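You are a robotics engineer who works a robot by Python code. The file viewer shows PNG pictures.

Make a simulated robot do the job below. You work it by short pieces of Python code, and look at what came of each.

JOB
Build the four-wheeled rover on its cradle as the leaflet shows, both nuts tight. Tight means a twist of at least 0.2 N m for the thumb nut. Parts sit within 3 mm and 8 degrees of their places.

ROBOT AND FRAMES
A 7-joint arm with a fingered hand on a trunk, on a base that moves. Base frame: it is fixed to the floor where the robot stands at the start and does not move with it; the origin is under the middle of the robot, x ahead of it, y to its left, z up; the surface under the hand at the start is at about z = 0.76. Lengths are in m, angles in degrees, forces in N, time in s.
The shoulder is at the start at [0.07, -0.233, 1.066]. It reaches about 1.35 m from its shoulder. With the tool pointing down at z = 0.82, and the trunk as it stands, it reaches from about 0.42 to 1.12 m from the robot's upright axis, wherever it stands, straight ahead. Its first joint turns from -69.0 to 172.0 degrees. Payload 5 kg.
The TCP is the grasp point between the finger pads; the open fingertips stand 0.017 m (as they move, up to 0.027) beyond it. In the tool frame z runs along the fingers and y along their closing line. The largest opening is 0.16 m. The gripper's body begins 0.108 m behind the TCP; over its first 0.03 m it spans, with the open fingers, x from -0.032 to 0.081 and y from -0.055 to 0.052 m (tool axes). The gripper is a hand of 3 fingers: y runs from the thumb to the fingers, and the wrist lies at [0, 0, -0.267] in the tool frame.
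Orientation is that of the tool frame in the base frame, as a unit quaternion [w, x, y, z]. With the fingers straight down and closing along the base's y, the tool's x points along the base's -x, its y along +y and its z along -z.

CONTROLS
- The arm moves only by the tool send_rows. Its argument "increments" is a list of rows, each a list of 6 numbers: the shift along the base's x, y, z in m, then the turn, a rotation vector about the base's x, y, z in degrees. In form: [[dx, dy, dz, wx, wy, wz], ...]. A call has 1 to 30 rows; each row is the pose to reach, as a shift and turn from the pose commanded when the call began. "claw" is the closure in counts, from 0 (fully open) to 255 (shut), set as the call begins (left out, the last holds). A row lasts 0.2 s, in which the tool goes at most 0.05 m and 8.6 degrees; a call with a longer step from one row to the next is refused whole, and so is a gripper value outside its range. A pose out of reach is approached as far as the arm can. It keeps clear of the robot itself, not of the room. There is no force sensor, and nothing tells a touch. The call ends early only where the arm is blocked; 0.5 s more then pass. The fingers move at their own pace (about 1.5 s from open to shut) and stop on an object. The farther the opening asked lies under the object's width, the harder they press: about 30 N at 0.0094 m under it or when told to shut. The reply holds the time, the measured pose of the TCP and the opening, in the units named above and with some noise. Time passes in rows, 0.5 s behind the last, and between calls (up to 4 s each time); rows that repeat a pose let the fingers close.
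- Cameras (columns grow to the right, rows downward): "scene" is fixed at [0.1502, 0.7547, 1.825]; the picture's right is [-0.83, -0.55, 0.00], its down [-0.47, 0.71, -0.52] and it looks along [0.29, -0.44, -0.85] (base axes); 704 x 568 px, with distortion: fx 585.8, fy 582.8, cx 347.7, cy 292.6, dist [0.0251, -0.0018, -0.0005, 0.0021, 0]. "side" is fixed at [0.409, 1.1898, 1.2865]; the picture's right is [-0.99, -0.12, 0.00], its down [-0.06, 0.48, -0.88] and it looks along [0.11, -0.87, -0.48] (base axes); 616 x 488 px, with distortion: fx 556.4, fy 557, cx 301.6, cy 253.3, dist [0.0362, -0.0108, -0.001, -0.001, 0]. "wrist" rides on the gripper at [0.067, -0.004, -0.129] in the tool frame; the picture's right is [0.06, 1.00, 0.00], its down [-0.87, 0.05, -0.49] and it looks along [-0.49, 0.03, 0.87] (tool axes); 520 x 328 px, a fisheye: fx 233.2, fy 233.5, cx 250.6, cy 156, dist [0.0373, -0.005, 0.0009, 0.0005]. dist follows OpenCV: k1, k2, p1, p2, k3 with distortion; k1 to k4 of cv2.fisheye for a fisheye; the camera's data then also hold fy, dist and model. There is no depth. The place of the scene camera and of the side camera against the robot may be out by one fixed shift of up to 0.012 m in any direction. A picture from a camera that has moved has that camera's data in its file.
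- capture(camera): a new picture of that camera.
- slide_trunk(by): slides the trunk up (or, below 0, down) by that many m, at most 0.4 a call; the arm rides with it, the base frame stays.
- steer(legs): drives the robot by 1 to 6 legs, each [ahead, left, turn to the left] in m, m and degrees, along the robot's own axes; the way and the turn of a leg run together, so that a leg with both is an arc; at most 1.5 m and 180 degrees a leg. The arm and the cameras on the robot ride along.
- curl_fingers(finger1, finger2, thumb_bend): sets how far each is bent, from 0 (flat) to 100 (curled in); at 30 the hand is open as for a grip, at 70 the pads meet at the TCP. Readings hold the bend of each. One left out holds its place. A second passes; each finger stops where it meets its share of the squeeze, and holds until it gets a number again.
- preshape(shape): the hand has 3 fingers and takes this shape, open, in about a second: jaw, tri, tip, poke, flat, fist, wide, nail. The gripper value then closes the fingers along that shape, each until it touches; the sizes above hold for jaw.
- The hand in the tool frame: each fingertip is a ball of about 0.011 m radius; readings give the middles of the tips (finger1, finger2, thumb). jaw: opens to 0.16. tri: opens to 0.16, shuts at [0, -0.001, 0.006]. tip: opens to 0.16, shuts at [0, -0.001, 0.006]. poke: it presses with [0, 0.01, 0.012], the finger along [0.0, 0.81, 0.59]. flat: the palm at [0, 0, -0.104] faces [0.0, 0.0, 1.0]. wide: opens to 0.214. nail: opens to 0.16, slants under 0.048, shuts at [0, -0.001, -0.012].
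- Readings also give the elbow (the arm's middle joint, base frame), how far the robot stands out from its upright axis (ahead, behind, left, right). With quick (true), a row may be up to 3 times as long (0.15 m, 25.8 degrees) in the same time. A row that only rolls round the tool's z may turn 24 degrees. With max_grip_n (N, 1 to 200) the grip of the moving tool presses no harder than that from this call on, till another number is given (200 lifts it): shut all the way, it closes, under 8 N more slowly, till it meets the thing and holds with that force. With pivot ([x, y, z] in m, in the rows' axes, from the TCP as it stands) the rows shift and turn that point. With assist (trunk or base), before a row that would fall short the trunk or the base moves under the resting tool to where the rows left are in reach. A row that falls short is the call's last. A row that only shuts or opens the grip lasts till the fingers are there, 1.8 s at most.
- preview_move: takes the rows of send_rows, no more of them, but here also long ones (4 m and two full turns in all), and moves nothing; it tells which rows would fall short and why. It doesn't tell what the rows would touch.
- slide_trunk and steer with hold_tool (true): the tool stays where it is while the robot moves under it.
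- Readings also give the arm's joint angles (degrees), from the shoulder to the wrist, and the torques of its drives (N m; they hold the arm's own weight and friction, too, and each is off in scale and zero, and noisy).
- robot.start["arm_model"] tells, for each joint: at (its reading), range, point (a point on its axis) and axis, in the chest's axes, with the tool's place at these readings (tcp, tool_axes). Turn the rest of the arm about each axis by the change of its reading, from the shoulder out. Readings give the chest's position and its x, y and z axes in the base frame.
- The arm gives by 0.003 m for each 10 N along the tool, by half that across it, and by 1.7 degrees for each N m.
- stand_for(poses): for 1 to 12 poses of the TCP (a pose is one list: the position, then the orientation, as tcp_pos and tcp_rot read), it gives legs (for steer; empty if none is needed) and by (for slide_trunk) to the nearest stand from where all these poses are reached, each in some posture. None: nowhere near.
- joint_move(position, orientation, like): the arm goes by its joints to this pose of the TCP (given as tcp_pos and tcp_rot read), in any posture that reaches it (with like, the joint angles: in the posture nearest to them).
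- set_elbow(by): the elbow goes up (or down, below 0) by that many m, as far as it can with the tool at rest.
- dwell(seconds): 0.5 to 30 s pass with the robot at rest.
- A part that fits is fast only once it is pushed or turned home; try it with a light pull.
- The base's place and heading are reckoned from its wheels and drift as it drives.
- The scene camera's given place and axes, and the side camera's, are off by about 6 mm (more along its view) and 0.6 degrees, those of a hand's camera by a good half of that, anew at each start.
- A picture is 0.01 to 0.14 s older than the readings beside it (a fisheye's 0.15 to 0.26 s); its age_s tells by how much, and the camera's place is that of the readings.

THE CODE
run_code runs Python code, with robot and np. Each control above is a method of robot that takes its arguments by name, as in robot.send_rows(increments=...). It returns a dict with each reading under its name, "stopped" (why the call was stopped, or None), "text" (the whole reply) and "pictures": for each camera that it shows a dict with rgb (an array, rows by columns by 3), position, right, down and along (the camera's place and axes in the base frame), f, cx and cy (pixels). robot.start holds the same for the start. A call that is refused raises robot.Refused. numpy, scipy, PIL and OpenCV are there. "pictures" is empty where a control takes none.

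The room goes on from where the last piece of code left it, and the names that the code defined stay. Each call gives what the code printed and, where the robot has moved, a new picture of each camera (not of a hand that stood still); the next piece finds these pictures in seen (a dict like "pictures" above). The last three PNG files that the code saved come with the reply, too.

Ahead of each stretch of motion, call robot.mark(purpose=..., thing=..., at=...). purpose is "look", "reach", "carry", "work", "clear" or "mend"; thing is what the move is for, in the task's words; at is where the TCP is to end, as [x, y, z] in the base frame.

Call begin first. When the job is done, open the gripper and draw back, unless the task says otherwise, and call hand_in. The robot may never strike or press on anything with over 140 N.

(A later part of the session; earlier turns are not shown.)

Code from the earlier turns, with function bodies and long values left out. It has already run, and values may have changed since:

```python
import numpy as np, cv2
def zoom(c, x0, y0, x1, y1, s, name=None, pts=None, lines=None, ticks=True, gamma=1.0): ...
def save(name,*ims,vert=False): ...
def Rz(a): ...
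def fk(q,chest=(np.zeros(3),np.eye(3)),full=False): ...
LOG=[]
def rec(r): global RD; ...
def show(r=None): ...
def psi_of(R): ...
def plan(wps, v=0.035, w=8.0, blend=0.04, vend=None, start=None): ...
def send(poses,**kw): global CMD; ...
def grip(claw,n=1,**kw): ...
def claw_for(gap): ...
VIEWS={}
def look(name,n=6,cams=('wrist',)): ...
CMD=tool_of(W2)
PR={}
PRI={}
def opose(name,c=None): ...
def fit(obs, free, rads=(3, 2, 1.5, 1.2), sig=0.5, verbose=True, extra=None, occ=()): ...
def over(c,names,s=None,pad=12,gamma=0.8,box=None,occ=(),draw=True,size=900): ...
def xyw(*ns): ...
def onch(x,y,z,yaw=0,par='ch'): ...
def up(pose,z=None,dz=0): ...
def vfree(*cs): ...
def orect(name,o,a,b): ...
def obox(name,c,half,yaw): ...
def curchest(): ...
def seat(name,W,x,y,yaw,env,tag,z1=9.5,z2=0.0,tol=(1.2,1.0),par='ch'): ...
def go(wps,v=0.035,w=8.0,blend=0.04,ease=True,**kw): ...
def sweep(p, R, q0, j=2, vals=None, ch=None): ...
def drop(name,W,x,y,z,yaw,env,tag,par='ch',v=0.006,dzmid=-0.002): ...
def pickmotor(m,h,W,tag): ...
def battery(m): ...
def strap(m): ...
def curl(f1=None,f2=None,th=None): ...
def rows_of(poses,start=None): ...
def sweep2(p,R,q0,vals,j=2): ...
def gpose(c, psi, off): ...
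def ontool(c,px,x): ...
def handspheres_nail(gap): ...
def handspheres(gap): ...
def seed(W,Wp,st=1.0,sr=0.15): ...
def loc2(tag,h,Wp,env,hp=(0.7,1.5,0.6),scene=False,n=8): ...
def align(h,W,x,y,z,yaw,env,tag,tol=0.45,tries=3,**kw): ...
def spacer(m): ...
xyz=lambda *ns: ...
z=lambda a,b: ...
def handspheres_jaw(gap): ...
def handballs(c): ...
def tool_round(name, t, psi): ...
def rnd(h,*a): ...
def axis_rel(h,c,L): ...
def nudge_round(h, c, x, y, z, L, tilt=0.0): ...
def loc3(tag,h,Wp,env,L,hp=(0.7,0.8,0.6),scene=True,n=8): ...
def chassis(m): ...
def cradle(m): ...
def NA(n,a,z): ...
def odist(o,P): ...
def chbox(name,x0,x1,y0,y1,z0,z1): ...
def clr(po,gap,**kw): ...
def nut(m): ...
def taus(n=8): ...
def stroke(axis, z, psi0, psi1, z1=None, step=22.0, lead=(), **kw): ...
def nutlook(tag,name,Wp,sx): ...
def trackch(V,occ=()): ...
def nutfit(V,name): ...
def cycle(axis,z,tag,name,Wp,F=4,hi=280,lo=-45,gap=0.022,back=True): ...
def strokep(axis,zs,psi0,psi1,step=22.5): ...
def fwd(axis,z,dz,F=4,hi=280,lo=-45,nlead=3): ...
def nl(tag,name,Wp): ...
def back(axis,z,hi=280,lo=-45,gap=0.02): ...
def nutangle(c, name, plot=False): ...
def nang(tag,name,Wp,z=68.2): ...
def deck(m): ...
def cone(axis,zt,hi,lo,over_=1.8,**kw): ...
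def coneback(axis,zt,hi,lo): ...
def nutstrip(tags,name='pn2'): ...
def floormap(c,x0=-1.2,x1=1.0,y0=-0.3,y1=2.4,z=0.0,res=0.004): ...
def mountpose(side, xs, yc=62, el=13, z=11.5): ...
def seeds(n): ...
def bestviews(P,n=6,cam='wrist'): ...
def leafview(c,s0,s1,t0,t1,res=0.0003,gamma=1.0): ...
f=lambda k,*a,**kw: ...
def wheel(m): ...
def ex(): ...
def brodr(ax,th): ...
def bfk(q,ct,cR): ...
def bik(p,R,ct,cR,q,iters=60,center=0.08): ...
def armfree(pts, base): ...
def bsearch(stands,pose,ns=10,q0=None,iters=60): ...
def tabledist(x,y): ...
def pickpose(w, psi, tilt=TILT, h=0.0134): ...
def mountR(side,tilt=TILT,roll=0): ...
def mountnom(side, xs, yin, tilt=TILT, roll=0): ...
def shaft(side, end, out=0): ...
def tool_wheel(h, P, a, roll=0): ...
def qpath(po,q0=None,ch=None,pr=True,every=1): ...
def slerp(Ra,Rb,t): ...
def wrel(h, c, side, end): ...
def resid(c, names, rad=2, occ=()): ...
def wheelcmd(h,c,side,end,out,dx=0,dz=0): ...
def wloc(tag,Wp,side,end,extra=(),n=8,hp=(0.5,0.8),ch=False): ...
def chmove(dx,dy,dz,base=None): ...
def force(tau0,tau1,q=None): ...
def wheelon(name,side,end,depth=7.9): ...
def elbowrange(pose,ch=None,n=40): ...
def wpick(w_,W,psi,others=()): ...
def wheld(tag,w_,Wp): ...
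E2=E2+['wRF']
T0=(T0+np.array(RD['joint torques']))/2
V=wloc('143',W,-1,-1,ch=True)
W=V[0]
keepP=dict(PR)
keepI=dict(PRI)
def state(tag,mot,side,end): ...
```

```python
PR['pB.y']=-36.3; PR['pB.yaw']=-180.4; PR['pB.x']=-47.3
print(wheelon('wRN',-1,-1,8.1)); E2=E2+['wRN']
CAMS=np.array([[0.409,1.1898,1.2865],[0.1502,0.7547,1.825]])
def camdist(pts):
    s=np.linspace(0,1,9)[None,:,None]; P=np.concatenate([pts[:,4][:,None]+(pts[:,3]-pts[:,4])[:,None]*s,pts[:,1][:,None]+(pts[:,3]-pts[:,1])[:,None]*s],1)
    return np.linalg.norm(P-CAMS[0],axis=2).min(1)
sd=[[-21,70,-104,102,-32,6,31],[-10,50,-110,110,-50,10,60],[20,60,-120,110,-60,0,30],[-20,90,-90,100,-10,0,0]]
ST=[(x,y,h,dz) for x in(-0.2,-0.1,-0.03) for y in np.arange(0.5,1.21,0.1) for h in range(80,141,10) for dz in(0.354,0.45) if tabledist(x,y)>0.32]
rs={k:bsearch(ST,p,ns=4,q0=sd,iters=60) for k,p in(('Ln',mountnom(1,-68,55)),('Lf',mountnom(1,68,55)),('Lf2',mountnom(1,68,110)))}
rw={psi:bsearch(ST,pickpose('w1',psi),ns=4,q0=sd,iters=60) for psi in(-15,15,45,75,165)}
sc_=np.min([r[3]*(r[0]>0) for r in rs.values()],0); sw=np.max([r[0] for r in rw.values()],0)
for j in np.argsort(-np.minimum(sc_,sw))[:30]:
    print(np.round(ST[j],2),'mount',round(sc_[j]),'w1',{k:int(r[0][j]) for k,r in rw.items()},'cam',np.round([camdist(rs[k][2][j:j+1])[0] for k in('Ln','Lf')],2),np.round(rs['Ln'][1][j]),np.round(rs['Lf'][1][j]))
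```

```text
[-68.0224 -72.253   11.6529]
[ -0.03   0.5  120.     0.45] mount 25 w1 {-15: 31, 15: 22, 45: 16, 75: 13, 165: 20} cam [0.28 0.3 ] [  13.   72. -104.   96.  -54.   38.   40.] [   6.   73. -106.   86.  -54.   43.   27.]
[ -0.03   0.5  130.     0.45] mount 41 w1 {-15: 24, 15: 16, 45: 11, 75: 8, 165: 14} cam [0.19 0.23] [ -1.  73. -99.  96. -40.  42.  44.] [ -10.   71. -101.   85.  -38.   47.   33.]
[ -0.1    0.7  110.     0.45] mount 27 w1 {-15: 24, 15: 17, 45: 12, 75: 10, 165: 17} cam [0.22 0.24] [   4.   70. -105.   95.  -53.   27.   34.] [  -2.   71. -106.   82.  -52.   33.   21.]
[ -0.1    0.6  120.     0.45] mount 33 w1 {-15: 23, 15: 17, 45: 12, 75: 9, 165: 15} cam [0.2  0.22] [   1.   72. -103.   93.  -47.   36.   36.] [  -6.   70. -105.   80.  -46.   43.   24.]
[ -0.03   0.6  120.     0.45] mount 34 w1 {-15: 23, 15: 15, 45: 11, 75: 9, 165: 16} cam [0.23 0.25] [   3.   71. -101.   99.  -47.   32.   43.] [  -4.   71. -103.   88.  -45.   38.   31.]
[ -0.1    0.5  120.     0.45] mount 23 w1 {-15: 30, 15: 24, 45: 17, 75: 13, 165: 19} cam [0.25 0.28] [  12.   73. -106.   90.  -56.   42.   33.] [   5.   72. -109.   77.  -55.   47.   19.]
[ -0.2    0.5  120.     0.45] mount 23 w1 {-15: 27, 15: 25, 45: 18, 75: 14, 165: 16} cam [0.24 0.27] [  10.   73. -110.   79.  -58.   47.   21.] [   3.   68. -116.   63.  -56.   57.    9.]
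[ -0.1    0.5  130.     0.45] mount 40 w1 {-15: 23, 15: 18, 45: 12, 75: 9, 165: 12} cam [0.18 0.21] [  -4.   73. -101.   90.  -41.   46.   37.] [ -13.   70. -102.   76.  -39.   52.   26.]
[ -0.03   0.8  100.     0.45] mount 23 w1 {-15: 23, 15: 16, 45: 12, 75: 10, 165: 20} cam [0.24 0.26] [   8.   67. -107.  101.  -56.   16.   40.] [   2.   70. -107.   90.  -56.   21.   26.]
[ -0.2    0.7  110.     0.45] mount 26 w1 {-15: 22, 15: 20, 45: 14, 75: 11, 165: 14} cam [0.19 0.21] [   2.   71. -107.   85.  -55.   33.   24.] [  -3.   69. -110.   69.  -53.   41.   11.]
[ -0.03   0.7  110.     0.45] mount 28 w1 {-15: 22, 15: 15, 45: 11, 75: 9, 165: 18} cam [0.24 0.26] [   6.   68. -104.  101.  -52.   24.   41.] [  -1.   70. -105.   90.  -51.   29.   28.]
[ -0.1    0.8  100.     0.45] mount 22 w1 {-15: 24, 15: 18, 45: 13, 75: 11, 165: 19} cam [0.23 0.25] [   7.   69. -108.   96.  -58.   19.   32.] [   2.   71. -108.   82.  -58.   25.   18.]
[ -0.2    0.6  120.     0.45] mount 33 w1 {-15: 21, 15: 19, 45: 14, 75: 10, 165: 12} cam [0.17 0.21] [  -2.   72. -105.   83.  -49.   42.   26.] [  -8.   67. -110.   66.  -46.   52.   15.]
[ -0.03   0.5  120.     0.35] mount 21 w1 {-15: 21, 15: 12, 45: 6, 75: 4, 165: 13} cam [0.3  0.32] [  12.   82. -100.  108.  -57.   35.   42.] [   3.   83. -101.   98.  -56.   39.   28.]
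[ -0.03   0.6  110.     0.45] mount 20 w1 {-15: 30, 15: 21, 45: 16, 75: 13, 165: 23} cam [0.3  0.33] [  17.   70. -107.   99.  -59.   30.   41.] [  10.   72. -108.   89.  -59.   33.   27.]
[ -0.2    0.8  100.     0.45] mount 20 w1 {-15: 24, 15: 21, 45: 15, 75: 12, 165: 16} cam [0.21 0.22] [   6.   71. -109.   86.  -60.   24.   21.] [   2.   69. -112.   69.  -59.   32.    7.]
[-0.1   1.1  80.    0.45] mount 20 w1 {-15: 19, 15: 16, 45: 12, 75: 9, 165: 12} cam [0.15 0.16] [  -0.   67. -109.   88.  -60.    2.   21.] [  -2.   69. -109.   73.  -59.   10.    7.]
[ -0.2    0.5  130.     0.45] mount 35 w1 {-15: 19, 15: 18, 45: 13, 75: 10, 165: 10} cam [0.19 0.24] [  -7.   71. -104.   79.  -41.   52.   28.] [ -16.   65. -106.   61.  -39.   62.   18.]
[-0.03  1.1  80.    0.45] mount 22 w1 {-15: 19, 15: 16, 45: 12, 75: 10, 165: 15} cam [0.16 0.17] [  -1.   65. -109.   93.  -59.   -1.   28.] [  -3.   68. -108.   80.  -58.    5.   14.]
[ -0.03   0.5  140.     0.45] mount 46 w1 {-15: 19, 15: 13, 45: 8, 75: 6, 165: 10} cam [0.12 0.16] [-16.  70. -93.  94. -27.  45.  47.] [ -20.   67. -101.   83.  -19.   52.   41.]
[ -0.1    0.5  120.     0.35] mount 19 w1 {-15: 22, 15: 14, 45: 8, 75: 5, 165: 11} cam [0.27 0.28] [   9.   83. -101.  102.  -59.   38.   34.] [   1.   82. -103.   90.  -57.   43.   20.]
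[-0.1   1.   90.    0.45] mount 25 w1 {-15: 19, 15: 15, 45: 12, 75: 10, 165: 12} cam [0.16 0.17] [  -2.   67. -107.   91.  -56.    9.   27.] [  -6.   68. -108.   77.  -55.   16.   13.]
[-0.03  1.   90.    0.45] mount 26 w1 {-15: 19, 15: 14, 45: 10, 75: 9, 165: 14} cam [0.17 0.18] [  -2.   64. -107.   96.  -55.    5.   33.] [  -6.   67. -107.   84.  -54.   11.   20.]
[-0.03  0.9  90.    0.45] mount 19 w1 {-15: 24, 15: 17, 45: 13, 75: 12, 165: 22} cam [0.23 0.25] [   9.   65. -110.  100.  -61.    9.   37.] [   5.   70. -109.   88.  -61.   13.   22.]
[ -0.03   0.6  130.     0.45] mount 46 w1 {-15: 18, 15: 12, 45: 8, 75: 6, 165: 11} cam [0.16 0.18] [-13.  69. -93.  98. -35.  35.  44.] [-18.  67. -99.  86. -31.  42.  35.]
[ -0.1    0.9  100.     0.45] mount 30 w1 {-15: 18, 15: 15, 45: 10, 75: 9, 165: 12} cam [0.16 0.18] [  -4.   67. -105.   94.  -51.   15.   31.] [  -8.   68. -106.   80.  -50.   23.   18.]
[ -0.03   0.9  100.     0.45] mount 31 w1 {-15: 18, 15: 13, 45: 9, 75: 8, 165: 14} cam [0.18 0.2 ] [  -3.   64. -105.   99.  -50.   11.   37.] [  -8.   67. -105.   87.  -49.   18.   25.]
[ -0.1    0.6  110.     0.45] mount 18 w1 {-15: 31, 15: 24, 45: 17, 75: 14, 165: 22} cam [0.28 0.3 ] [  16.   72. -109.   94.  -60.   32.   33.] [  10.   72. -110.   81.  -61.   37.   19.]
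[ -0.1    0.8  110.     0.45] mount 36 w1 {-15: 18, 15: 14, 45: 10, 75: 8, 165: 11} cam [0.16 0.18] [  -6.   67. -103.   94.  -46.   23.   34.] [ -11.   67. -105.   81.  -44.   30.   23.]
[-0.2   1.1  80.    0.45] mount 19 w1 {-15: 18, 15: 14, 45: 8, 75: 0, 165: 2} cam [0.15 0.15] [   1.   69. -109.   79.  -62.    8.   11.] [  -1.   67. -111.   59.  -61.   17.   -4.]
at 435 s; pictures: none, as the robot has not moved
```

```python
def stand_ch(s): return (np.array([s[0],s[1],1.0654+s[3]]),Rz(s[2]))
def arc(b,leg,t,mode):
    th=np.radians(leg[2])*t; v=np.array([leg[0],leg[1],0])*t
    d=Rz(b[2])@v if mode==1 else Rz(b[2]+np.degrees(th)/2)@v*np.sinc(th/2/np.pi)
    return [b[0]+d[0],b[1]+d[1],b[2]+leg[2]*t,b[3]]
now2=[-0.025,0.428,7.7,0.452]; ch2=stand_ch(now2)
for psi in(-10,-30,-50):
    r=bsearch([now2],pickpose('w3',psi),ns=1,q0=[[70,45,-125,130,-65,-45,120]]); print(psi,r[0],np.round(r[1]),np.round(r[2][0,3],2))
G3=pickpose('w3',-30)
p0=chmove(0,-36,3); st=up(p0,dz=0.1)
wps=[(NA(0.27,0.33,0.875),slerp(CMD[1],G3[1],0.6)),up(G3,dz=0.02)]
po=plan(wps,v=0.035,w=8,blend=0.05,start=st); qs=qpath(po,ch=ch2,every=2); clr(po,0.075,ch=ch2,lim=0.04)
WAIT=(np.array([0.56,0.60,0.93]),pickpose('w3',-10)[1])
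po2=plan([up(G3,dz=0.05),(np.array([0.44,0.36,0.93]),slerp(G3[1],WAIT[1],0.4)),WAIT],v=0.045,blend=[0.03,0.1],start=G3); qs=qpath(po2,q0=qs[-1],ch=ch2,every=3)
for mode in(1,2):
    q=qs[-1]; print('mode',mode)
    for t in np.linspace(0,1,13)[1:]:
        s=arc(now2,[0.0,0.12,117],t,mode); q=qpath([WAIT],q0=q,ch=stand_ch(s),pr=False)[0]; pts=fk(q,stand_ch(s),True)[2]
        if round(t*12)%2==0: print(np.round(s,2),np.round(q),np.round(pts[3],2),'free %.2f cam %.2f'%(armfree(pts[None],np.array([s]))[0],camdist(pts[None])[0]))
    M=mountnom(1,-68,100); po3=plan([M],start=WAIT); qpath(po3,q0=q,ch=stand_ch(s),every=4)
```

```text
-10 [12.9719] [[  40.   60. -102.  131.  -50.  -63.   69.]] [ 0.33 -0.23  1.27]
-30 [13.6004] [[  48.   54. -110.  130.  -62.  -62.  107.]] [ 0.39 -0.18  1.27]
-50 [14.4109] [[  55.   48. -118.  130.  -69.  -58.  139.]] [ 0.44 -0.14  1.28]
0 [0.364 0.375 0.915] [  32.   66. -108.  121.   26.   16.  119.] dq 4 e 0.0000 m 23 free 0.153 elb [ 0.26 -0.27  1.3 ]
2 [0.36  0.346 0.906] [  36.   71. -107.  124.   12.   11.  112.] dq 7 e 0.0000 m 20 free 0.133 elb [ 0.26 -0.29  1.34]
4 [0.355 0.315 0.896] [  41.   74. -105.  126.   -2.    3.  105.] dq 7 e 0.0000 m 18 free 0.121 elb [ 0.26 -0.3   1.37]
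6 [0.351 0.285 0.886] [  44.   75. -102.  129.  -15.   -7.   99.] dq 6 e 0.0000 m 15 free 0.118 elb [ 0.26 -0.3   1.39]
8 [0.345 0.258 0.872] [  46.   74. -101.  132.  -26.  -19.   96.] dq 6 e 0.0000 m 12 free 0.127 elb [ 0.27 -0.3   1.39]
10 [0.335 0.234 0.853] [  47.   71. -101.  134.  -37.  -32.   94.] dq 7 e 0.0000 m 10 free 0.149 elb [ 0.3  -0.28  1.37]
12 [0.323 0.215 0.829] [  47.   64. -103.  134.  -48.  -47.   97.] dq 8 e 0.0000 m 10 free 0.189 elb [ 0.33 -0.25  1.33]
14 [0.313 0.198 0.807] [  48.   56. -107.  133.  -64.  -60.  108.] dq 8 e 0.0000 m 11 free 0.194 elb [ 0.38 -0.2   1.28]
16 [0.311 0.196 0.803] [  49.   54. -110.  133.  -68.  -61.  112.] dq 1 e 0.0000 m 11 free 0.184 elb [ 0.39 -0.18  1.28]
17 [0.311 0.195 0.803] [  50.   53. -110.  133.  -68.  -61.  113.] dq 1 e 0.0000 m 11 free 0.183 elb [ 0.4  -0.18  1.28]
{'w3': (13.1, 17, 0)} rows 18 ik err 0.0000 margin (9.9, 12, array([ 42.,  65., -96., 134., -51., -48.,  96.])) q end [  43.   55. -102.  133.  -72.  -62.  112.]
0 [0.311 0.195 0.795] [  49.   53. -111.  132.  -65.  -62.  110.] dq 2 e 0.0000 m 12 free 0.184 elb [ 0.39 -0.18  1.28]
3 [0.356 0.253 0.867] [  66.   42. -118.  137.  -80.  -52.  134.] dq 6 e 0.0000 m 4 free 0.175 elb [ 0.51 -0.08  1.32]
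6 [0.427 0.349 0.915] [  80.   28. -122.  133.  -76.  -38.  136.] dq 4 e 0.0000 m 8 free 0.163 elb [0.6  0.04 1.42]
9 [0.49 0.46 0.93] [  87.   17. -121.  123.  -71.  -28.  130.] dq 4 e 0.0000 m 13 free 0.161 elb [0.63 0.15 1.47]
12 [0.546 0.572 0.93 ] [  88.    8. -120.  110.  -67.  -20.  121.] dq 4 e 0.0000 m 17 free 0.181 elb [0.63 0.24 1.49]
15 [0.56  0.599 0.93 ] [  89.    6. -120.  107.  -66.  -18.  118.] dq 0 e 0.0000 m 18 free 0.189 elb [0.63 0.26 1.49]
16 [0.56 0.6  0.93] [  89.    5. -120.  107.  -66.  -18.  118.] dq 0 e 0.0000 m 18 free 0.189 elb [0.63 0.26 1.49]
mode 1
[-0.03  0.45 27.2   0.45] [  91.   27. -125.  118.  -65.  -23.  126.] [0.7  0.3  1.51] free 0.13 cam 0.58
[-0.03  0.47 46.7   0.45] [  91.   52. -129.  128.  -65.  -30.  129.] [0.74 0.33 1.5 ] free 0.10 cam 0.57
[-0.03  0.49 66.2   0.45] [  87.   82. -129.  135.  -64.  -37.  124.] [0.75 0.33 1.49] free 0.09 cam 0.57
[-0.04  0.51 85.7   0.45] [  75.  112. -128.  138.  -50.  -40.  109.] [0.71 0.33 1.55] free 0.13 cam 0.59
[ -0.04   0.53 105.2    0.45] [  67.  135. -141.  136.  -24.  -36.   90.] [0.66 0.41 1.64] free 0.20 cam 0.61
[ -0.04   0.55 124.7    0.45] [  64.  147. -147.  131.   -7.  -28.   80.] [0.62 0.56 1.69] free 0.28 cam 0.50
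0 [0.557 0.6   0.927] [  64.  147. -147.  131.  -10.  -26.   80.] dq 3 e 0.2180 m 0 free 0.277 elb [0.62 0.56 1.69]
4 [0.524 0.602 0.899] [  72.  147. -147.  121.  -39.   -7.   73.] dq 8 e 0.0433 m 0 free 0.262 elb [0.63 0.55 1.63]
8 [0.491 0.604 0.869] [  88.  142. -147.  110.  -68.    4.   58.] dq 9 e 0.0432 m 0 free 0.250 elb [0.65 0.59 1.5 ]
12 [0.457 0.606 0.839] [ 106.  133. -147.   99.  -84.   11.   40.] dq 5 e 0.2840 m 0 free 0.224 elb [0.66 0.69 1.39]
16 [0.431 0.608 0.817] [  35.   67. -146.   96.  -22.   46.   52.] dq 65 e 0.0000 m 1 free 0.063 elb [0.47 1.11 1.31]
18 [0.43  0.608 0.816] [  28.   70. -134.   96.  -32.   45.   47.] dq 5 e 0.0000 m 13 free 0.060 elb [0.49 1.09 1.31]
mode 2
[-0.03  0.45 27.2   0.45] [  91.   27. -125.  118.  -65.  -23.  126.] [0.69 0.3  1.51] free 0.14 cam 0.58
[-0.04  0.46 46.7   0.45] [  91.   53. -129.  127.  -64.  -29.  127.] [0.73 0.32 1.5 ] free 0.11 cam 0.57
[-0.06  0.47 66.2   0.45] [  88.   83. -128.  132.  -64.  -34.  121.] [0.72 0.31 1.49] free 0.11 cam 0.58
[-0.08  0.48 85.7   0.45] [  78.  112. -125.  134.  -54.  -35.  107.] [0.67 0.3  1.54] free 0.16 cam 0.59
[ -0.1    0.48 105.2    0.45] [  69.  134. -133.  130.  -34.  -30.   95.] [0.61 0.37 1.63] free 0.24 cam 0.60
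[ -0.12   0.47 124.7    0.45] [  64.  147. -147.  123.  -16.  -20.   90.] [0.54 0.48 1.69] free 0.33 cam 0.59
0 [0.557 0.6   0.927] [  64.  146. -147.  122.  -17.  -18.   89.] dq 2 e 0.0157 m 0 free 0.330 elb [0.55 0.49 1.69]
4 [0.524 0.602 0.899] [  62.  132. -147.  114.  -27.    5.   81.] dq 6 e 0.0101 m 0 free 0.332 elb [0.58 0.62 1.66]
8 [0.491 0.604 0.869] [  67.  115. -147.  104.  -36.   25.   67.] dq 6 e 0.1251 m 0 free 0.273 elb [0.58 0.77 1.58]
12 [0.457 0.606 0.839] [  25.   85. -130.   94.  -24.   46.   59.] dq 7 e 0.0000 m 17 free 0.152 elb [0.49 0.98 1.44]
16 [0.431 0.608 0.817] [  22.   73. -123.   85.  -49.   52.   33.] dq 3 e 0.0000 m 24 free 0.063 elb [0.44 1.   1.33]
18 [0.43  0.608 0.816] [  20.   73. -120.   84.  -51.   52.   31.] dq 1 e 0.0000 m 27 free 0.060 elb [0.44 1.   1.33]
at 435 s; pictures: none, as the robot has not moved
```

```python
def ride(pose,s0,s1):
    Q=Rz(s1[2]-s0[2]); return Q@(pose[0]-[s0[0],s0[1],0])+[s1[0],s1[1],s1[3]-s0[3]],Q@pose[1]
q3=[50,53,-110,133,-68,-61,113]
for WAIT in((np.array([0.31,0.10,0.94]),G3[1]),(np.array([0.30,-0.02,0.94]),pickpose('w3',-50)[1])):
    po2=plan([up(G3,dz=0.05),WAIT],v=0.045,blend=[0.03],start=G3); qs=qpath(po2,q0=q3,ch=ch2,every=30)
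    for mode in(1,2):
        q=qs[-1]; o_=[]
        for t in np.linspace(0,1,25)[1:]:
            s=arc(now2,[0.0,0.12,117],t,mode); pts=fk(q,stand_ch(s),True)[2]; o_.append((armfree(pts[None],np.array([s]))[0],camdist(pts[None])[0]))
        P1=ride(WAIT,now2,s); print('mode',mode,np.round(np.min(o_,0),3),np.round(P1[0],3),round(psi_of(P1[1])))
        M=mountnom(1,-68,100); po3=plan([(onch(-68,170,50)[0],slerp(P1[1],M[1],0.8)),M],start=P1); q3s=qpath(po3,q0=q,ch=stand_ch(s),every=4)
        print([round(camdist(fk(q_,stand_ch(s),True)[2][None])[0],2) for q_ in q3s])
```

```text
0 [0.311 0.195 0.794] [  49.   53. -110.  132.  -66.  -62.  110.] dq 3 e 0.0000 m 12 free 0.184 elb [ 0.39 -0.18  1.28]
8 [0.31 0.1  0.94] [  65.   72. -114.  144.  -71.  -53.  108.] dq 0 e 0.0501 m 0 free 0.152 elb [ 0.32 -0.29  1.42]
mode 1 [0.091 0.118] [0.099 0.994 0.94 ] 87
0 [0.107 0.987 0.938] [  64.   74. -114.  144.  -68.  -52.  104.] dq 4 e 0.0496 m 0 free 0.255 elb [0.46 1.17 1.43]
4 [0.199 0.895 0.915] [  51.   92. -112.  143.  -45.  -31.   72.] dq 6 e 0.0000 m 1 free 0.290 elb [0.57 1.05 1.5 ]
8 [0.297 0.798 0.89 ] [  39.   97. -113.  133.  -37.   -8.   58.] dq 6 e 0.0000 m 11 free 0.330 elb [0.59 1.02 1.54]
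12 [0.394 0.702 0.866] [  25.   92. -114.  118.  -34.   15.   49.] dq 6 e 0.0000 m 26 free 0.227 elb [0.58 1.05 1.5 ]
16 [0.432 0.614 0.822] [  14.   74. -113.   97.  -42.   40.   43.] dq 6 e 0.0000 m 34 free 0.077 elb [0.53 1.06 1.34]
19 [0.43  0.608 0.816] [  12.   72. -111.   95.  -44.   42.   41.] dq 1 e 0.0000 m 36 free 0.060 elb [0.53 1.05 1.32]
[np.float64(0.12), np.float64(0.14), np.float64(0.15), np.float64(0.17), np.float64(0.18), np.float64(0.18), np.float64(0.19), np.float64(0.19), np.float64(0.19), np.float64(0.19), np.float64(0.2), np.float64(0.2), np.float64(0.21), np.float64(0.21), np.float64(0.21), np.float64(0.2), np.float64(0.18), np.float64(0.18), np.float64(0.18), np.float64(0.18)]
mode 2 [0.106 0.168] [0.023 0.916 0.94 ] 87
0 [0.032 0.911 0.938] [  64.   75. -113.  144.  -67.  -52.  104.] dq 5 e 0.0479 m 0 free 0.257 elb [0.38 1.09 1.43]
4 [0.138 0.844 0.916] [  53.   95. -111.  141.  -45.  -29.   70.] dq 6 e 0.0000 m 3 free 0.311 elb [0.51 0.96 1.52]
8 [0.251 0.774 0.893] [  42.  100. -111.  130.  -40.   -4.   55.] dq 6 e 0.0000 m 14 free 0.350 elb [0.53 0.93 1.56]
12 [0.363 0.704 0.87 ] [  30.   96. -112.  113.  -40.   19.   45.] dq 6 e 0.0000 m 31 free 0.244 elb [0.51 0.95 1.53]
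16 [0.435 0.627 0.832] [  18.   80. -113.   91.  -49.   44.   33.] dq 7 e 0.0000 m 34 free 0.110 elb [0.47 0.99 1.39]
20 [0.43  0.608 0.816] [  15.   73. -113.   84.  -55.   50.   28.] dq 0 e 0.0000 m 29 free 0.060 elb [0.45 0.99 1.33]
[np.float64(0.18), np.float64(0.21), np.float64(0.24), np.float64(0.26), np.float64(0.27), np.float64(0.27), np.float64(0.27), np.float64(0.26), np.float64(0.25), np.float64(0.25), np.float64(0.24), np.float64(0.24), np.float64(0.24), np.float64(0.24), np.float64(0.24), np.float64(0.23), np.float64(0.22), np.float64(0.21), np.float64(0.21), np.float64(0.21), np.float64(0.21)]
0 [0.311 0.195 0.795] [  49.   53. -110.  132.  -66.  -62.  111.] dq 2 e 0.0000 m 12 free 0.184 elb [ 0.39 -0.18  1.28]
10 [ 0.3  -0.02  0.94] [  53.   92. -102.  142.  -55.  -46.   97.] dq 1 e 0.0000 m 2 free 0.050 elb [ 0.16 -0.35  1.5 ]
mode 1 [0.089 0.17 ] [0.211 1.04  0.94 ] 67
0 [0.216 1.031 0.938] [  51.   93. -101.  142.  -53.  -44.   94.] dq 3 e 0.0000 m 2 free 0.318 elb [0.57 1.05 1.51]
4 [0.284 0.918 0.913] [  41.  102. -105.  137.  -38.  -21.   74.] dq 6 e 0.0000 m 7 free 0.353 elb [0.6  1.   1.57]
8 [0.354 0.8   0.886] [  31.  100. -109.  127.  -33.    2.   62.] dq 5 e 0.0000 m 17 free 0.305 elb [0.59 1.01 1.57]
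12 [0.424 0.683 0.86 ] [  18.   90. -112.  113.  -32.   22.   51.] dq 5 e 0.0000 m 31 free 0.203 elb [0.57 1.05 1.48]
16 [0.431 0.61  0.818] [  12.   73. -111.   95.  -44.   41.   42.] dq 2 e 0.0000 m 36 free 0.065 elb [0.53 1.06 1.33]
18 [0.43  0.608 0.816] [  11.   73. -109.   95.  -45.   42.   41.] dq 1 e 0.0000 m 38 free 0.060 elb [0.53 1.05 1.32]
[np.float64(0.17), np.float64(0.18), np.float64(0.18), np.float64(0.18), np.float64(0.18), np.float64(0.18), np.float64(0.18), np.float64(0.19), np.float64(0.2), np.float64(0.2), np.float64(0.21), np.float64(0.22), np.float64(0.22), np.float64(0.22), np.float64(0.2), np.float64(0.19), np.float64(0.18), np.float64(0.18), np.float64(0.18)]
mode 2 [0.089 0.256] [0.135 0.961 0.94 ] 67
0 [0.142 0.954 0.938] [  51.   94. -101.  142.  -53.  -43.   94.] dq 3 e 0.0000 m 2 free 0.321 elb [0.5  0.97 1.51]
4 [0.232 0.864 0.913] [  42.  104. -104.  134.  -39.  -17.   71.] dq 7 e 0.0000 m 10 free 0.382 elb [0.53 0.91 1.59]
8 [0.327 0.769 0.886] [  32.  102. -108.  121.  -36.   10.   58.] dq 6 e 0.0000 m 23 free 0.306 elb [0.52 0.93 1.59]
12 [0.421 0.674 0.859] [  20.   92. -110.  103.  -40.   32.   44.] dq 5 e 0.0000 m 37 free 0.200 elb [0.5  0.97 1.5 ]
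16 [0.431 0.609 0.818] [  15.   74. -112.   84.  -55.   50.   29.] dq 2 e 0.0000 m 29 free 0.064 elb [0.45 0.98 1.33]
18 [0.43  0.608 0.816] [  14.   73. -111.   83.  -56.   50.   28.] dq 0 e 0.0000 m 28 free 0.060 elb [0.45 0.98 1.33]
[np.float64(0.26), np.float64(0.27), np.float64(0.27), np.float64(0.26), np.float64(0.26), np.float64(0.25), np.float64(0.24), np.float64(0.24), np.float64(0.24), np.float64(0.24), np.float64(0.24), np.float64(0.24), np.float64(0.24), np.float64(0.24), np.float64(0.23), np.float64(0.22), np.float64(0.21), np.float64(0.21), np.float64(0.21)]
at 435 s; pictures: none, as the robot has not moved
```

```python
WAIT=(np.array([0.44,0.02,0.94]),pickpose('w3',-45)[1])
po2=plan([up(G3,dz=0.04),(np.array([0.37,0.13,0.88]),slerp(G3[1],WAIT[1],0.5)),WAIT],v=0.045,blend=[0.03,0.08],start=G3); qs=qpath(po2,q0=q3,ch=ch2,every=2); clr(po2,0.05,q0=q3,ch=ch2,skip=('w3',),lim=0.05)
for mode in(1,2):
    q=qs[-1]; o_=[]
    for t in np.linspace(0,1,25)[1:]:
        s=arc(now2,[0.0,0.11,117],t,mode); pts=fk(q,stand_ch(s),True)[2]; o_.append((armfree(pts[None],np.array([s]))[0],camdist(pts[None])[0]))
    P1=ride(WAIT,now2,s); print('mode',mode,np.round(np.min(o_,0),3),np.round(P1[0],3),round(psi_of(P1[1])))
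    M=mountnom(1,-68,100); po3=plan([(onch(-68,170,50)[0],slerp(P1[1],M[1],0.8)),M],start=P1); q3s=qpath(po3,q0=q,ch=stand_ch(s),every=4)
    print(min([round(camdist(fk(q_,stand_ch(s),True)[2][None])[0],2) for q_ in q3s]))
save('a.png',floormap(VIEWS['139wr']))
```

```text
0 [0.311 0.195 0.795] [  49.   53. -110.  132.  -66.  -62.  111.] dq 2 e 0.0000 m 12 free 0.184 elb [ 0.39 -0.18  1.28]
2 [0.337 0.166 0.849] [  56.   58. -111.  136.  -71.  -56.  117.] dq 4 e 0.0000 m 8 free 0.215 elb [ 0.4  -0.21  1.33]
4 [0.384 0.107 0.892] [  63.   68. -109.  137.  -69.  -47.  112.] dq 5 e 0.0000 m 7 free 0.181 elb [ 0.35 -0.26  1.4 ]
6 [0.425 0.043 0.927] [  67.   77. -106.  135.  -68.  -39.  105.] dq 4 e 0.0000 m 9 free 0.127 elb [ 0.29 -0.3   1.45]
8 [0.439 0.022 0.939] [  68.   79. -104.  134.  -68.  -36.  103.] dq 1 e 0.0000 m 10 free 0.113 elb [ 0.27 -0.31  1.46]
10 [0.44 0.02 0.94] [  68.   79. -104.  134.  -68.  -36.  103.] dq 0 e 0.0000 m 10 free 0.112 elb [ 0.27 -0.31  1.46]
{} rows 11 ik err 0.0000 margin (7.1, 3, array([  56.,   63., -105.,  137.,  -72.,  -52.,  114.])) q end [ 61.  80. -96. 134. -70. -36. 103.]
mode 1 [0.086 0.139] [0.113 1.137 0.94 ] 72
0 [0.118 1.128 0.938] [  68.   80. -104.  134.  -67.  -35.  102.] dq 1 e 0.0000 m 10 free 0.368 elb [0.5  1.13 1.46]
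4 [0.192 1.02  0.919] [  59.   92. -105.  135.  -55.  -22.   86.] dq 4 e 0.0000 m 9 free 0.371 elb [0.57 1.05 1.5 ]
8 [0.269 0.907 0.899] [  48.   98. -107.  131.  -45.   -7.   72.] dq 4 e 0.0000 m 13 free 0.369 elb [0.6  1.01 1.54]
12 [0.346 0.794 0.879] [  35.   97. -111.  123.  -38.    9.   60.] dq 4 e 0.0000 m 21 free 0.280 elb [0.59 1.02 1.54]
16 [0.423 0.681 0.858] [  22.   89. -114.  112.  -35.   24.   50.] dq 4 e 0.0000 m 32 free 0.196 elb [0.57 1.04 1.48]
20 [0.431 0.61  0.818] [  14.   73. -112.   95.  -44.   42.   42.] dq 2 e 0.0000 m 35 free 0.064 elb [0.53 1.05 1.33]
22 [0.43  0.608 0.816] [  13.   73. -111.   94.  -45.   43.   41.] dq 1 e 0.0000 m 36 free 0.060 elb [0.53 1.05 1.32]
0.14
mode 2 [0.101 0.201] [0.043 1.065 0.94 ] 72
0 [0.05  1.057 0.938] [  68.   80. -104.  134.  -67.  -35.  102.] dq 2 e 0.0000 m 10 free 0.369 elb [0.43 1.06 1.46]
4 [0.139 0.966 0.919] [  59.   93. -104.  133.  -55.  -20.   83.] dq 4 e 0.0000 m 11 free 0.390 elb [0.51 0.97 1.51]
8 [0.233 0.869 0.899] [  49.  100. -106.  127.  -47.   -2.   68.] dq 4 e 0.0000 m 17 free 0.378 elb [0.53 0.92 1.55]
12 [0.327 0.772 0.878] [  37.   99. -110.  117.  -43.   16.   55.] dq 4 e 0.0000 m 27 free 0.282 elb [0.53 0.94 1.55]
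16 [0.421 0.675 0.858] [  24.   91. -112.  102.  -42.   33.   43.] dq 4 e 0.0000 m 35 free 0.195 elb [0.51 0.97 1.49]
20 [0.431 0.609 0.818] [  17.   74. -113.   85.  -54.   50.   30.] dq 2 e 0.0000 m 30 free 0.064 elb [0.46 0.99 1.34]
22 [0.43  0.608 0.816] [  16.   73. -113.   84.  -55.   50.   29.] dq 0 e 0.0000 m 29 free 0.060 elb [0.45 0.98 1.33]
0.2
at 435 s; pictures: a.png
```

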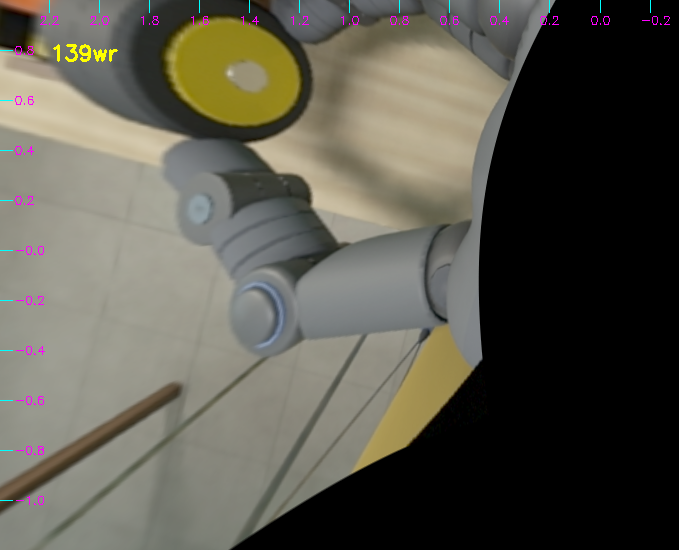

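```python
p0=chmove(0,-34,4); po=plan([p0],v=0.02); clr(po,0.075,lim=0.03)
robot.mark(purpose='clear',thing='second wheel',at=[float(x) for x in p0[0]])
send([CMD]+po,claw=claw_for(0.076))
G3=pickpose('w3',-30); G3=(G3[0]-np.array([0,0,0.001]),G3[1])
robot.mark(purpose='reach',thing='third wheel',at=[float(x) for x in G3[0]])
r=rec(robot.slide_trunk(by=0.1)); CMD=up(CMD,dz=0.1); RD['cmd']=CMD; show(); print(np.round((np.array(RD['tcp_pos'])-CMD[0])*1e3,1),RD['trunk travel left (down, up)'])
wps=[(NA(0.275,0.33,0.875),slerp(CMD[1],G3[1],0.6)),up(G3,dz=0.022)]
po=plan(wps,v=0.035,w=8,blend=0.05); clr(po,0.075,lim=0.04); print(robot.preview_move(increments=rows_of(po))['text'])
```

```text
{'chassis': (21.8, 0, 0), 'cradY': (21.0, 0, 12), 'w3': (26.8, 4, 42), 'wRN': (11.1, 0, 0)} rows 5 ik err 0.0000 margin (23.7, 4, array([  24.,   66., -100.,  120.,   25.,   17.,  120.])) q end [  24.   66. -100.  120.   25.   17.  120.]
t 439.4 stop None p [0.3631 0.3824 0.9196] psi -106.51 z [ 0.2798  0.945  -0.1694] gap 0.0755 q [32.1, 65.7, -109.7, 121.2, 29.8, 15.9, 120.6] 
  tau [15.38, 26.59, 5.21, 13.17, 1.49, 1.26, -0.3] tips [[0.0148, 0.0476, 0.0054], [-0.015, 0.0481, 0.0069], [0.0004, -0.0498, 0.0053]] base [-0.0282, 0.4374, 7.7] chest [-0.0248, 0.4265, 1.5151]
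[-2.1 -0.6  1.2] [-0.907, 0.033]
{'w3': (13.6, 17, 0)} rows 18 ik err 0.0000 margin (9.4, 12, array([ 43.,  65., -96., 135., -51., -47.,  97.])) q end [  45.   55. -103.  133.  -73.  -62.  114.]
every row is in reach
fingertips at the last pose, as now bent (base frame): [[0.321, 0.243, 0.797], [0.347, 0.228, 0.801], [0.285, 0.151, 0.801]]
at 439 s; pictures: scene, wrist, side
```

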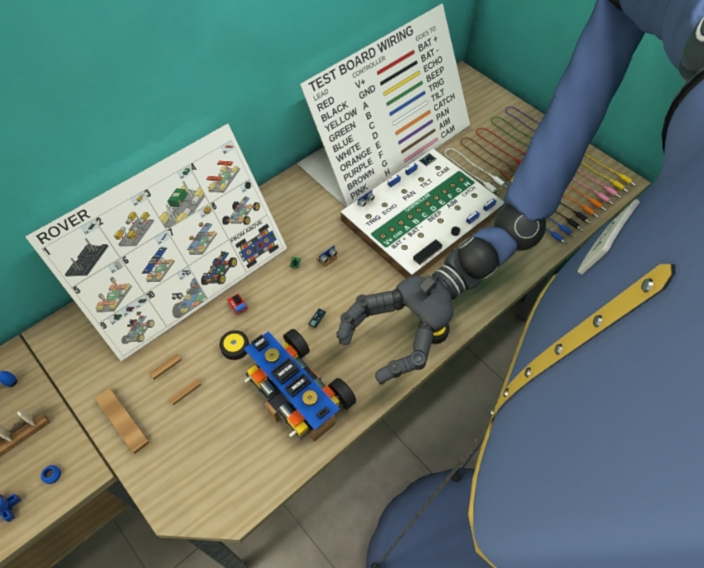

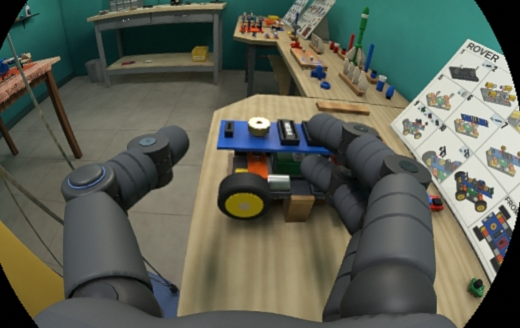

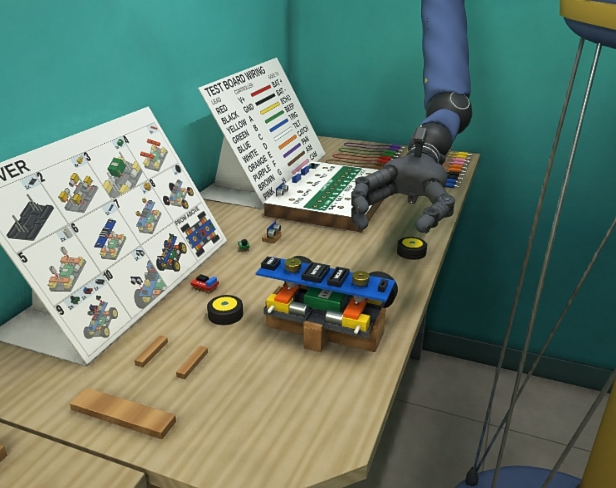

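```python
Wroom=look('144',4,('wrist','side','scene'))[0]
ok=send(po); show()
V=look('145',6,('wrist','side','scene')); W=V[0]; seed(W,VIEWS['125wr'])
G=wpick('w3',W,-30,others=E2)
save('a.png',over(W,['w3']+E2,box=(0,0,520,328),s=2.2))
```

```text
144 tool [0.3647 0.3823 0.9182] psi -106.75 z [ 0.2836  0.944  -0.1685] meas-cmd mm [-0.52 -0.79 -0.23] deg [ 0.09  0.39 -0.06] gap 0.0755
t 443.8 stop None p [0.3082 0.1935 0.8044] psi -30.04 z [ 0.1512 -0.0901 -0.9844] gap 0.0758 q [57.8, 50.3, -120.6, 134.0, -66.2, -61.5, 118.8] 
  tau [26.85, 13.34, 5.33, 11.49, -0.52, -0.27, -0.17] tips [[0.0148, 0.0476, 0.0054], [-0.0148, 0.0489, 0.0082], [0.0004, -0.0498, 0.0053]] base [-0.0282, 0.4374, 7.7] chest [-0.024, 0.4274, 1.5162]
145 tool [0.3105 0.1934 0.8053] psi -30.14 z [ 0.1532 -0.0899 -0.9841] meas-cmd mm [-0.13 -1.92  1.7 ] deg [-0.16 -0.18 -0.14] gap 0.0758
145wr n409 med0.28
w3.x 312.34(0.58), w3.y 195.75(0.50), w3.z 781.48(0.32), v145wr.x 1.43(0.58), v145wr.y 1.68(0.50), v145wr.z -1.03(0.34), v145wr.rx -0.01(0.09), v145wr.ry 0.08(0.10), v145wr.rz 0.02(0.10)
offs [ 1.3  -0.23  0.67] [-0.16 -0.1  -0.12]
move [ -1.39  -0.51 -21.67]
at 444 s; pictures: scene, wrist, side, a.png
```

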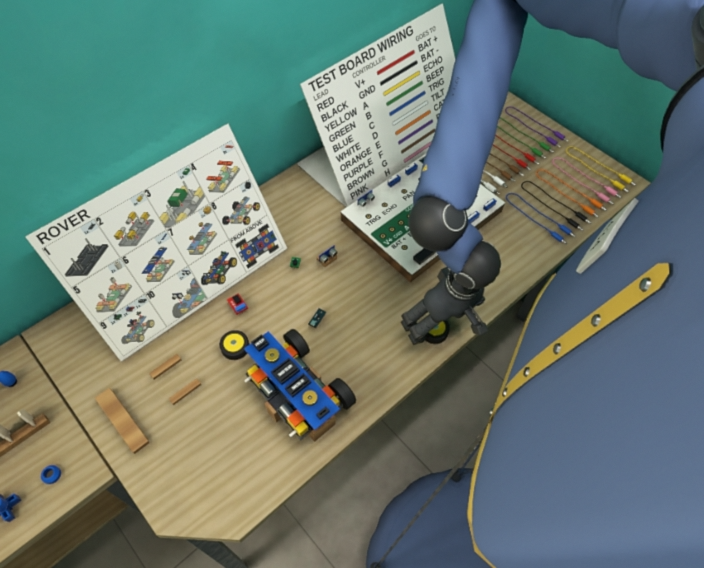

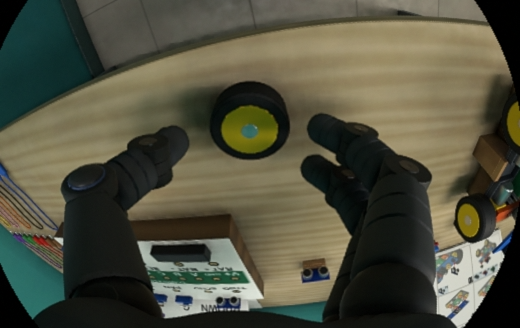

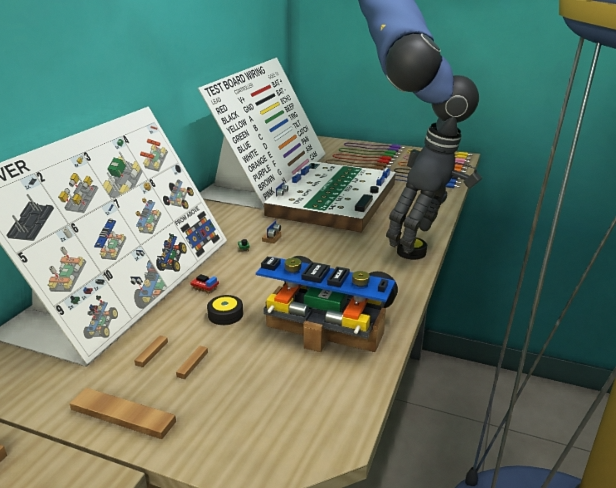

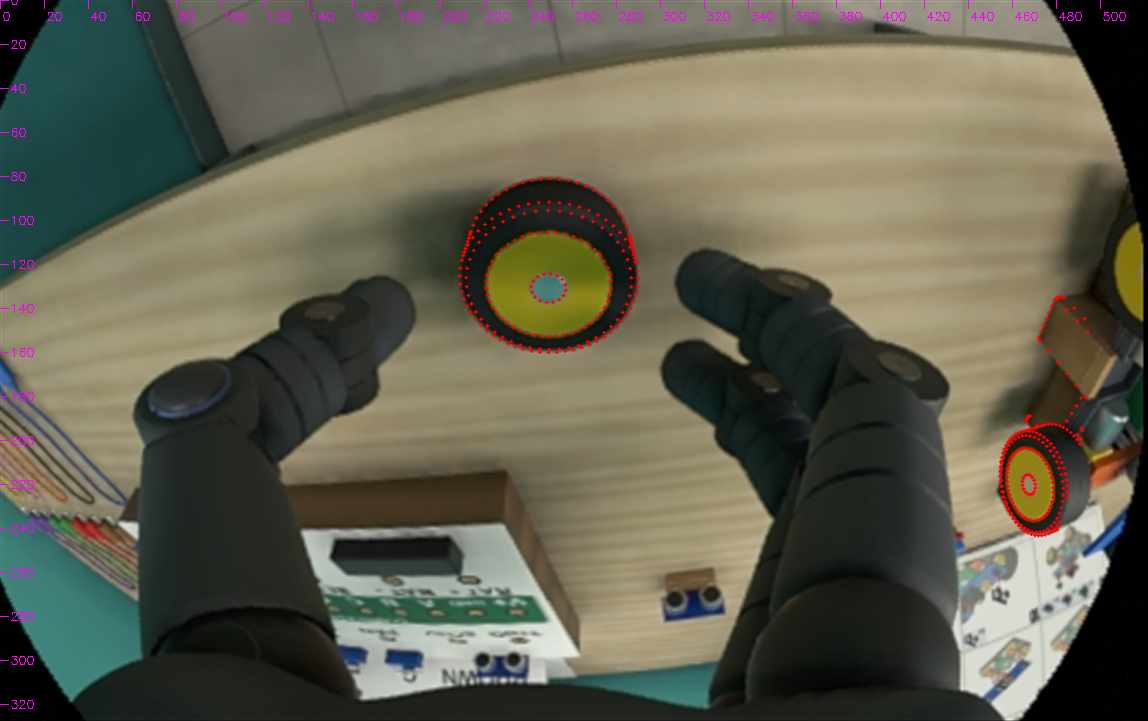

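```python
G=up(G,dz=-0.0005); po=plan([G],v=0.014); send(po+[G]); grip(255,1,max_grip_n=14); print(RD['finger_gap'],RD['fingertips'])
W=wheld('146','w3',W)
if 0.045<RD['finger_gap']<0.053:
    robot.mark(purpose='carry',thing='third wheel',at=[float(x) for x in tool_wheel('hw',*shaft(1,-1,-7.9))[0]])
    po2=plan([up(CMD,dz=0.04),(np.array([0.37,0.13,0.88]),slerp(CMD[1],WAIT[1],0.5)),WAIT],v=[0.025,0.04,0.04],blend=[0.03,0.08]); ok=send(po2); show(); print(RD['elbow'],RD['stands out'])
    Wp=W; W=look('147',5); seed(W,Wp); fit([(W,['hw'])],rnd('hw',1,1.5),rads=(2,1.2,1.0))
    q=np.array(RD['joint angles']); c0=curchest(); b0=[c0[0][0],c0[0][1],7.7,c0[0][2]-1.0654]
    for mode in(1,2):
        o_=[]
        for t in np.linspace(0,1,25):
            s=arc(b0,[0.01,0.11,117],t,mode); pts=fk(q,stand_ch(s),True)[2]; o_.append((armfree(pts[None],np.array([s]))[0],camdist(pts[None])[0]))
        print(mode,np.round(s,3),np.round(np.min(o_,0),3),round(tabledist(*s[:2]),3))
```

```text
0.0497 [[0.0152, 0.0352, 0.0063], [-0.0159, 0.0354, 0.0061], [-0.0003, -0.0363, 0.0045]]
146 tool [0.3078 0.1932 0.7823] psi -30.16 z [ 0.1456 -0.0832 -0.9858] meas-cmd mm [-1.44 -1.65  0.78] deg [ 0.07  0.16 -0.28] gap 0.0497
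in hand [ 1.47  0.98 -0.4 ] [-0.31  9.45]
t 449.4 stop None p [0.4388 0.0196 0.9428] psi -44.86 z [ 0.1225 -0.126  -0.9844] gap 0.0494 q [74.1, 79.2, -109.9, 134.9, -68.6, -36.6, 104.9] 
  tau [19.14, 10.86, 10.28, 6.01, -0.47, -0.59, -0.2] tips [[0.0152, 0.0352, 0.0063], [-0.0159, 0.0354, 0.0061], [-0.0003, -0.0363, 0.0045]] base [-0.0282, 0.4374, 7.7] chest [-0.0245, 0.4246, 1.5188]
[0.2752, -0.3129, 1.4701] [0.495, 0.28, 0.28, 0.874]
147 tool [0.4406 0.0194 0.9426] psi -44.80 z [ 0.1233 -0.1251 -0.9845] meas-cmd mm [ 0.6  -0.55  2.56] deg [-0.16 -0.    0.2 ] gap 0.0494
147wr n180 med0.42
hw.x 1.51(0.13), hw.y 0.98(0.05), hw.z -0.66(0.25), hw.rx -0.42(0.32), hw.ry 8.79(0.27)
1 [ -0.029   0.535 124.7     0.453] [0.079 0.144] 0.347
2 [ -0.105   0.469 124.7     0.453] [0.096 0.205] 0.403
at 449 s; pictures: scene, wrist, side
```

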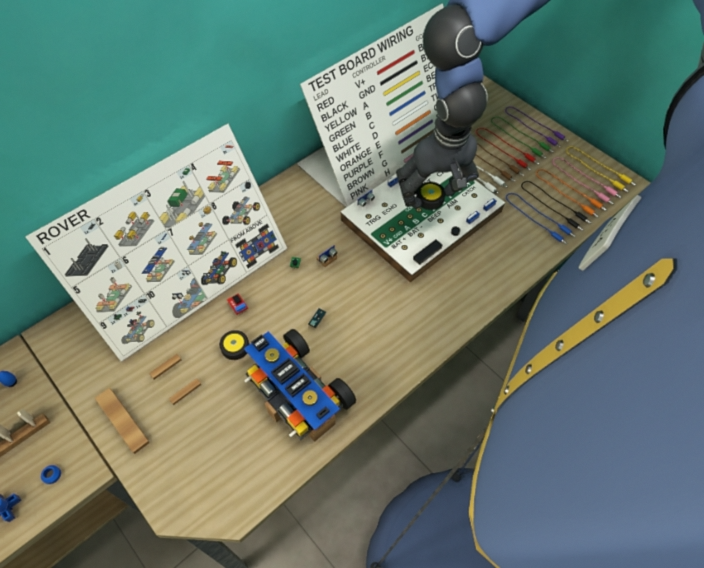

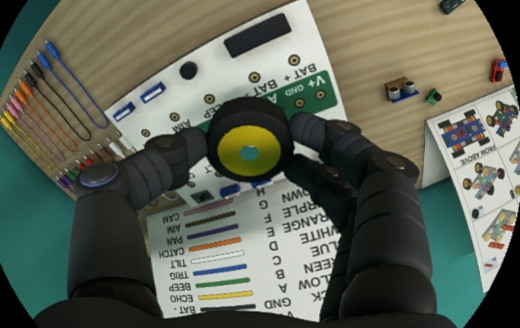

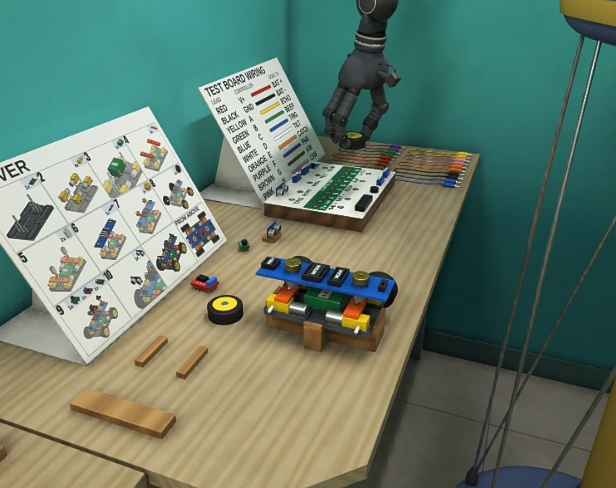

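```python
b_before=RD['robot x, y, heading']
r=rec(robot.steer(legs=[[0.0,0.12,119]])); print(r['text'])
b=RD['robot x, y, heading']; CMD=ride(CMD,list(b_before)+[0],list(b)+[0]); RD['cmd']=CMD; show(); print(np.round((np.array(RD['tcp_pos'])-CMD[0])*1e3,1),psi_of(CMD[1]))
```

```text
clock: 454.8
tcp_pos: [0.0547, 1.0719, 0.9416]
tcp_rot: [0.073, -0.575, 0.813, 0.05]
finger_gap: 0.0494
shape: jaw
bend: [58.0, 58.0, 58.0]
fingertips: [[0.0152, 0.0352, 0.0063], [-0.0159, 0.0354, 0.0061], [-0.0003, -0.0363, 0.0045]]
joint angles: [74.1, 79.2, -109.9, 135.0, -68.6, -36.7, 104.9]
joint torques: [20.84, 11.01, 11.03, 6.71, -0.46, -0.57, -0.22]
elbow: [0.4202, 1.0681, 1.469]
trunk travel left (down, up): [-0.91, 0.03]
robot x, y, heading: [-0.1207, 0.4729, 123.4]
stands out: [0.494, 0.28, 0.28, 0.874]
chest position: [-0.1139, 0.4802, 1.5201]
chest axes: [[-0.5486, 0.8361, -0.0021], [-0.8361, -0.5486, 0.006], [0.0039, 0.0051, 1.0]]
cut short: leg 1
t 454.8 stop None p [0.0547 1.0719 0.9416] psi 70.53 z [ 0.0612  0.1653 -0.9843] gap 0.0494 q [74.1, 79.2, -109.9, 135.0, -68.6, -36.7, 104.9] 
  tau [20.84, 11.01, 11.03, 6.71, -0.46, -0.57, -0.22] tips [[0.0152, 0.0352, 0.0063], [-0.0159, 0.0354, 0.0061], [-0.0003, -0.0363, 0.0045]] base [-0.1207, 0.4729, 123.4] chest [-0.1139, 0.4802, 1.5201]
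[ 2.3 -3.9  1.6] 70.69999999999999
at 455 s; pictures: scene, wrist, side
```

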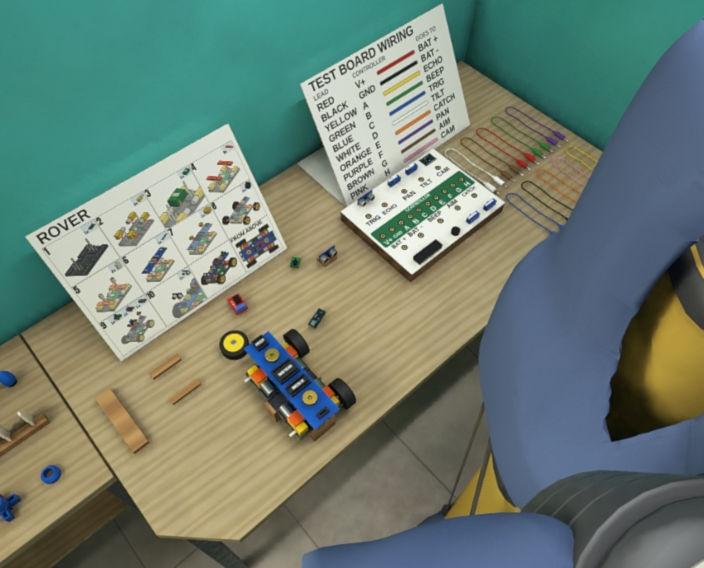

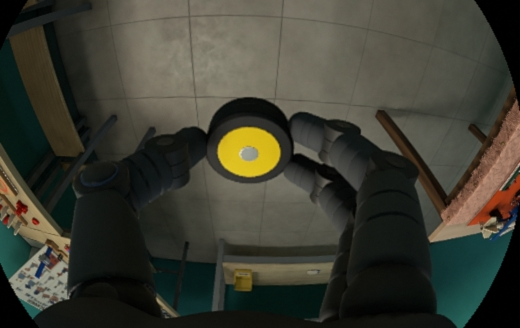

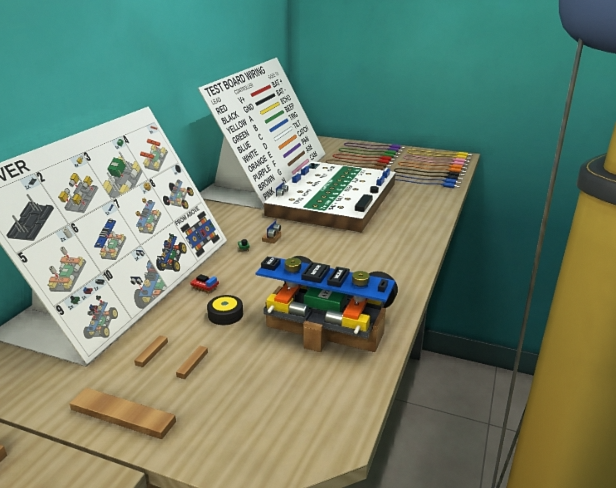

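```python
print([k for k in r.keys()]); print({k:v for k,v in r.items() if k not in('pictures','text')}.get('cut short'))
last=None
for i,r_ in enumerate(LOG):
    b=r_.get('robot x, y, heading')
    if last and b and (abs(b[2]-last[2])>1 or abs(b[0]-last[0])+abs(b[1]-last[1])>0.01): print(i,last,'->',b,r_['stopped'],r_['clock'],LOG[i-1]['clock'],repr(r_['text'][-60:]))
    last=b or last
V=look('148',5,('wrist','side','scene')); W=V[0]
for c,k in((V[1],'144si'),(V[2],'144sc')):
    a=c['rgb'].astype(float); b_=VIEWS[k]['rgb'].astype(float); a*=np.median(b_/np.maximum(a,1)); save(k+'.png',np.clip(np.abs(a-b_)*4,0,255).astype(np.uint8))
seed(W,VIEWS['147wr']); fit([(W,['hw'])],rnd('hw',1,1.5),rads=(2,1.2,1.0))
```

```text
['stopped', 'text', 'clock', 'tcp_pos', 'tcp_rot', 'finger_gap', 'shape', 'bend', 'fingertips', 'joint angles', 'joint torques', 'elbow', 'trunk travel left (down, up)', 'robot x, y, heading', 'stands out', 'chest position', 'chest axes', 'cut short', 'pictures']
leg 1
1 [-0.0052, 0.0064, 0.0] -> [-0.0282, 0.4374, 7.7] None 9.3 5.7 '-0.0051], [-0.1381, 0.9904, 0.0028], [0.0054, -0.0021, 1.0]]'
203 [-0.0282, 0.4374, 7.7] -> [-0.1207, 0.4729, 123.4] None 454.8 449.4 '61, -0.5486, 0.006], [0.0039, 0.0051, 1.0]]\ncut short: leg 1'
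148 tool [0.0534 1.0724 0.9417] psi 70.47 z [ 0.0607  0.1651 -0.9844] meas-cmd mm [ 1.01 -3.35  1.68] deg [ 0.09 -0.15 -0.23] gap 0.0494
148wr n184 med0.22
hw.x 2.32(0.12), hw.y 0.88(0.05), hw.z -0.70(0.23), hw.rx 0.13(0.28), hw.ry 9.62(0.25)
at 455 s; pictures: 144si.png, 144sc.png
```

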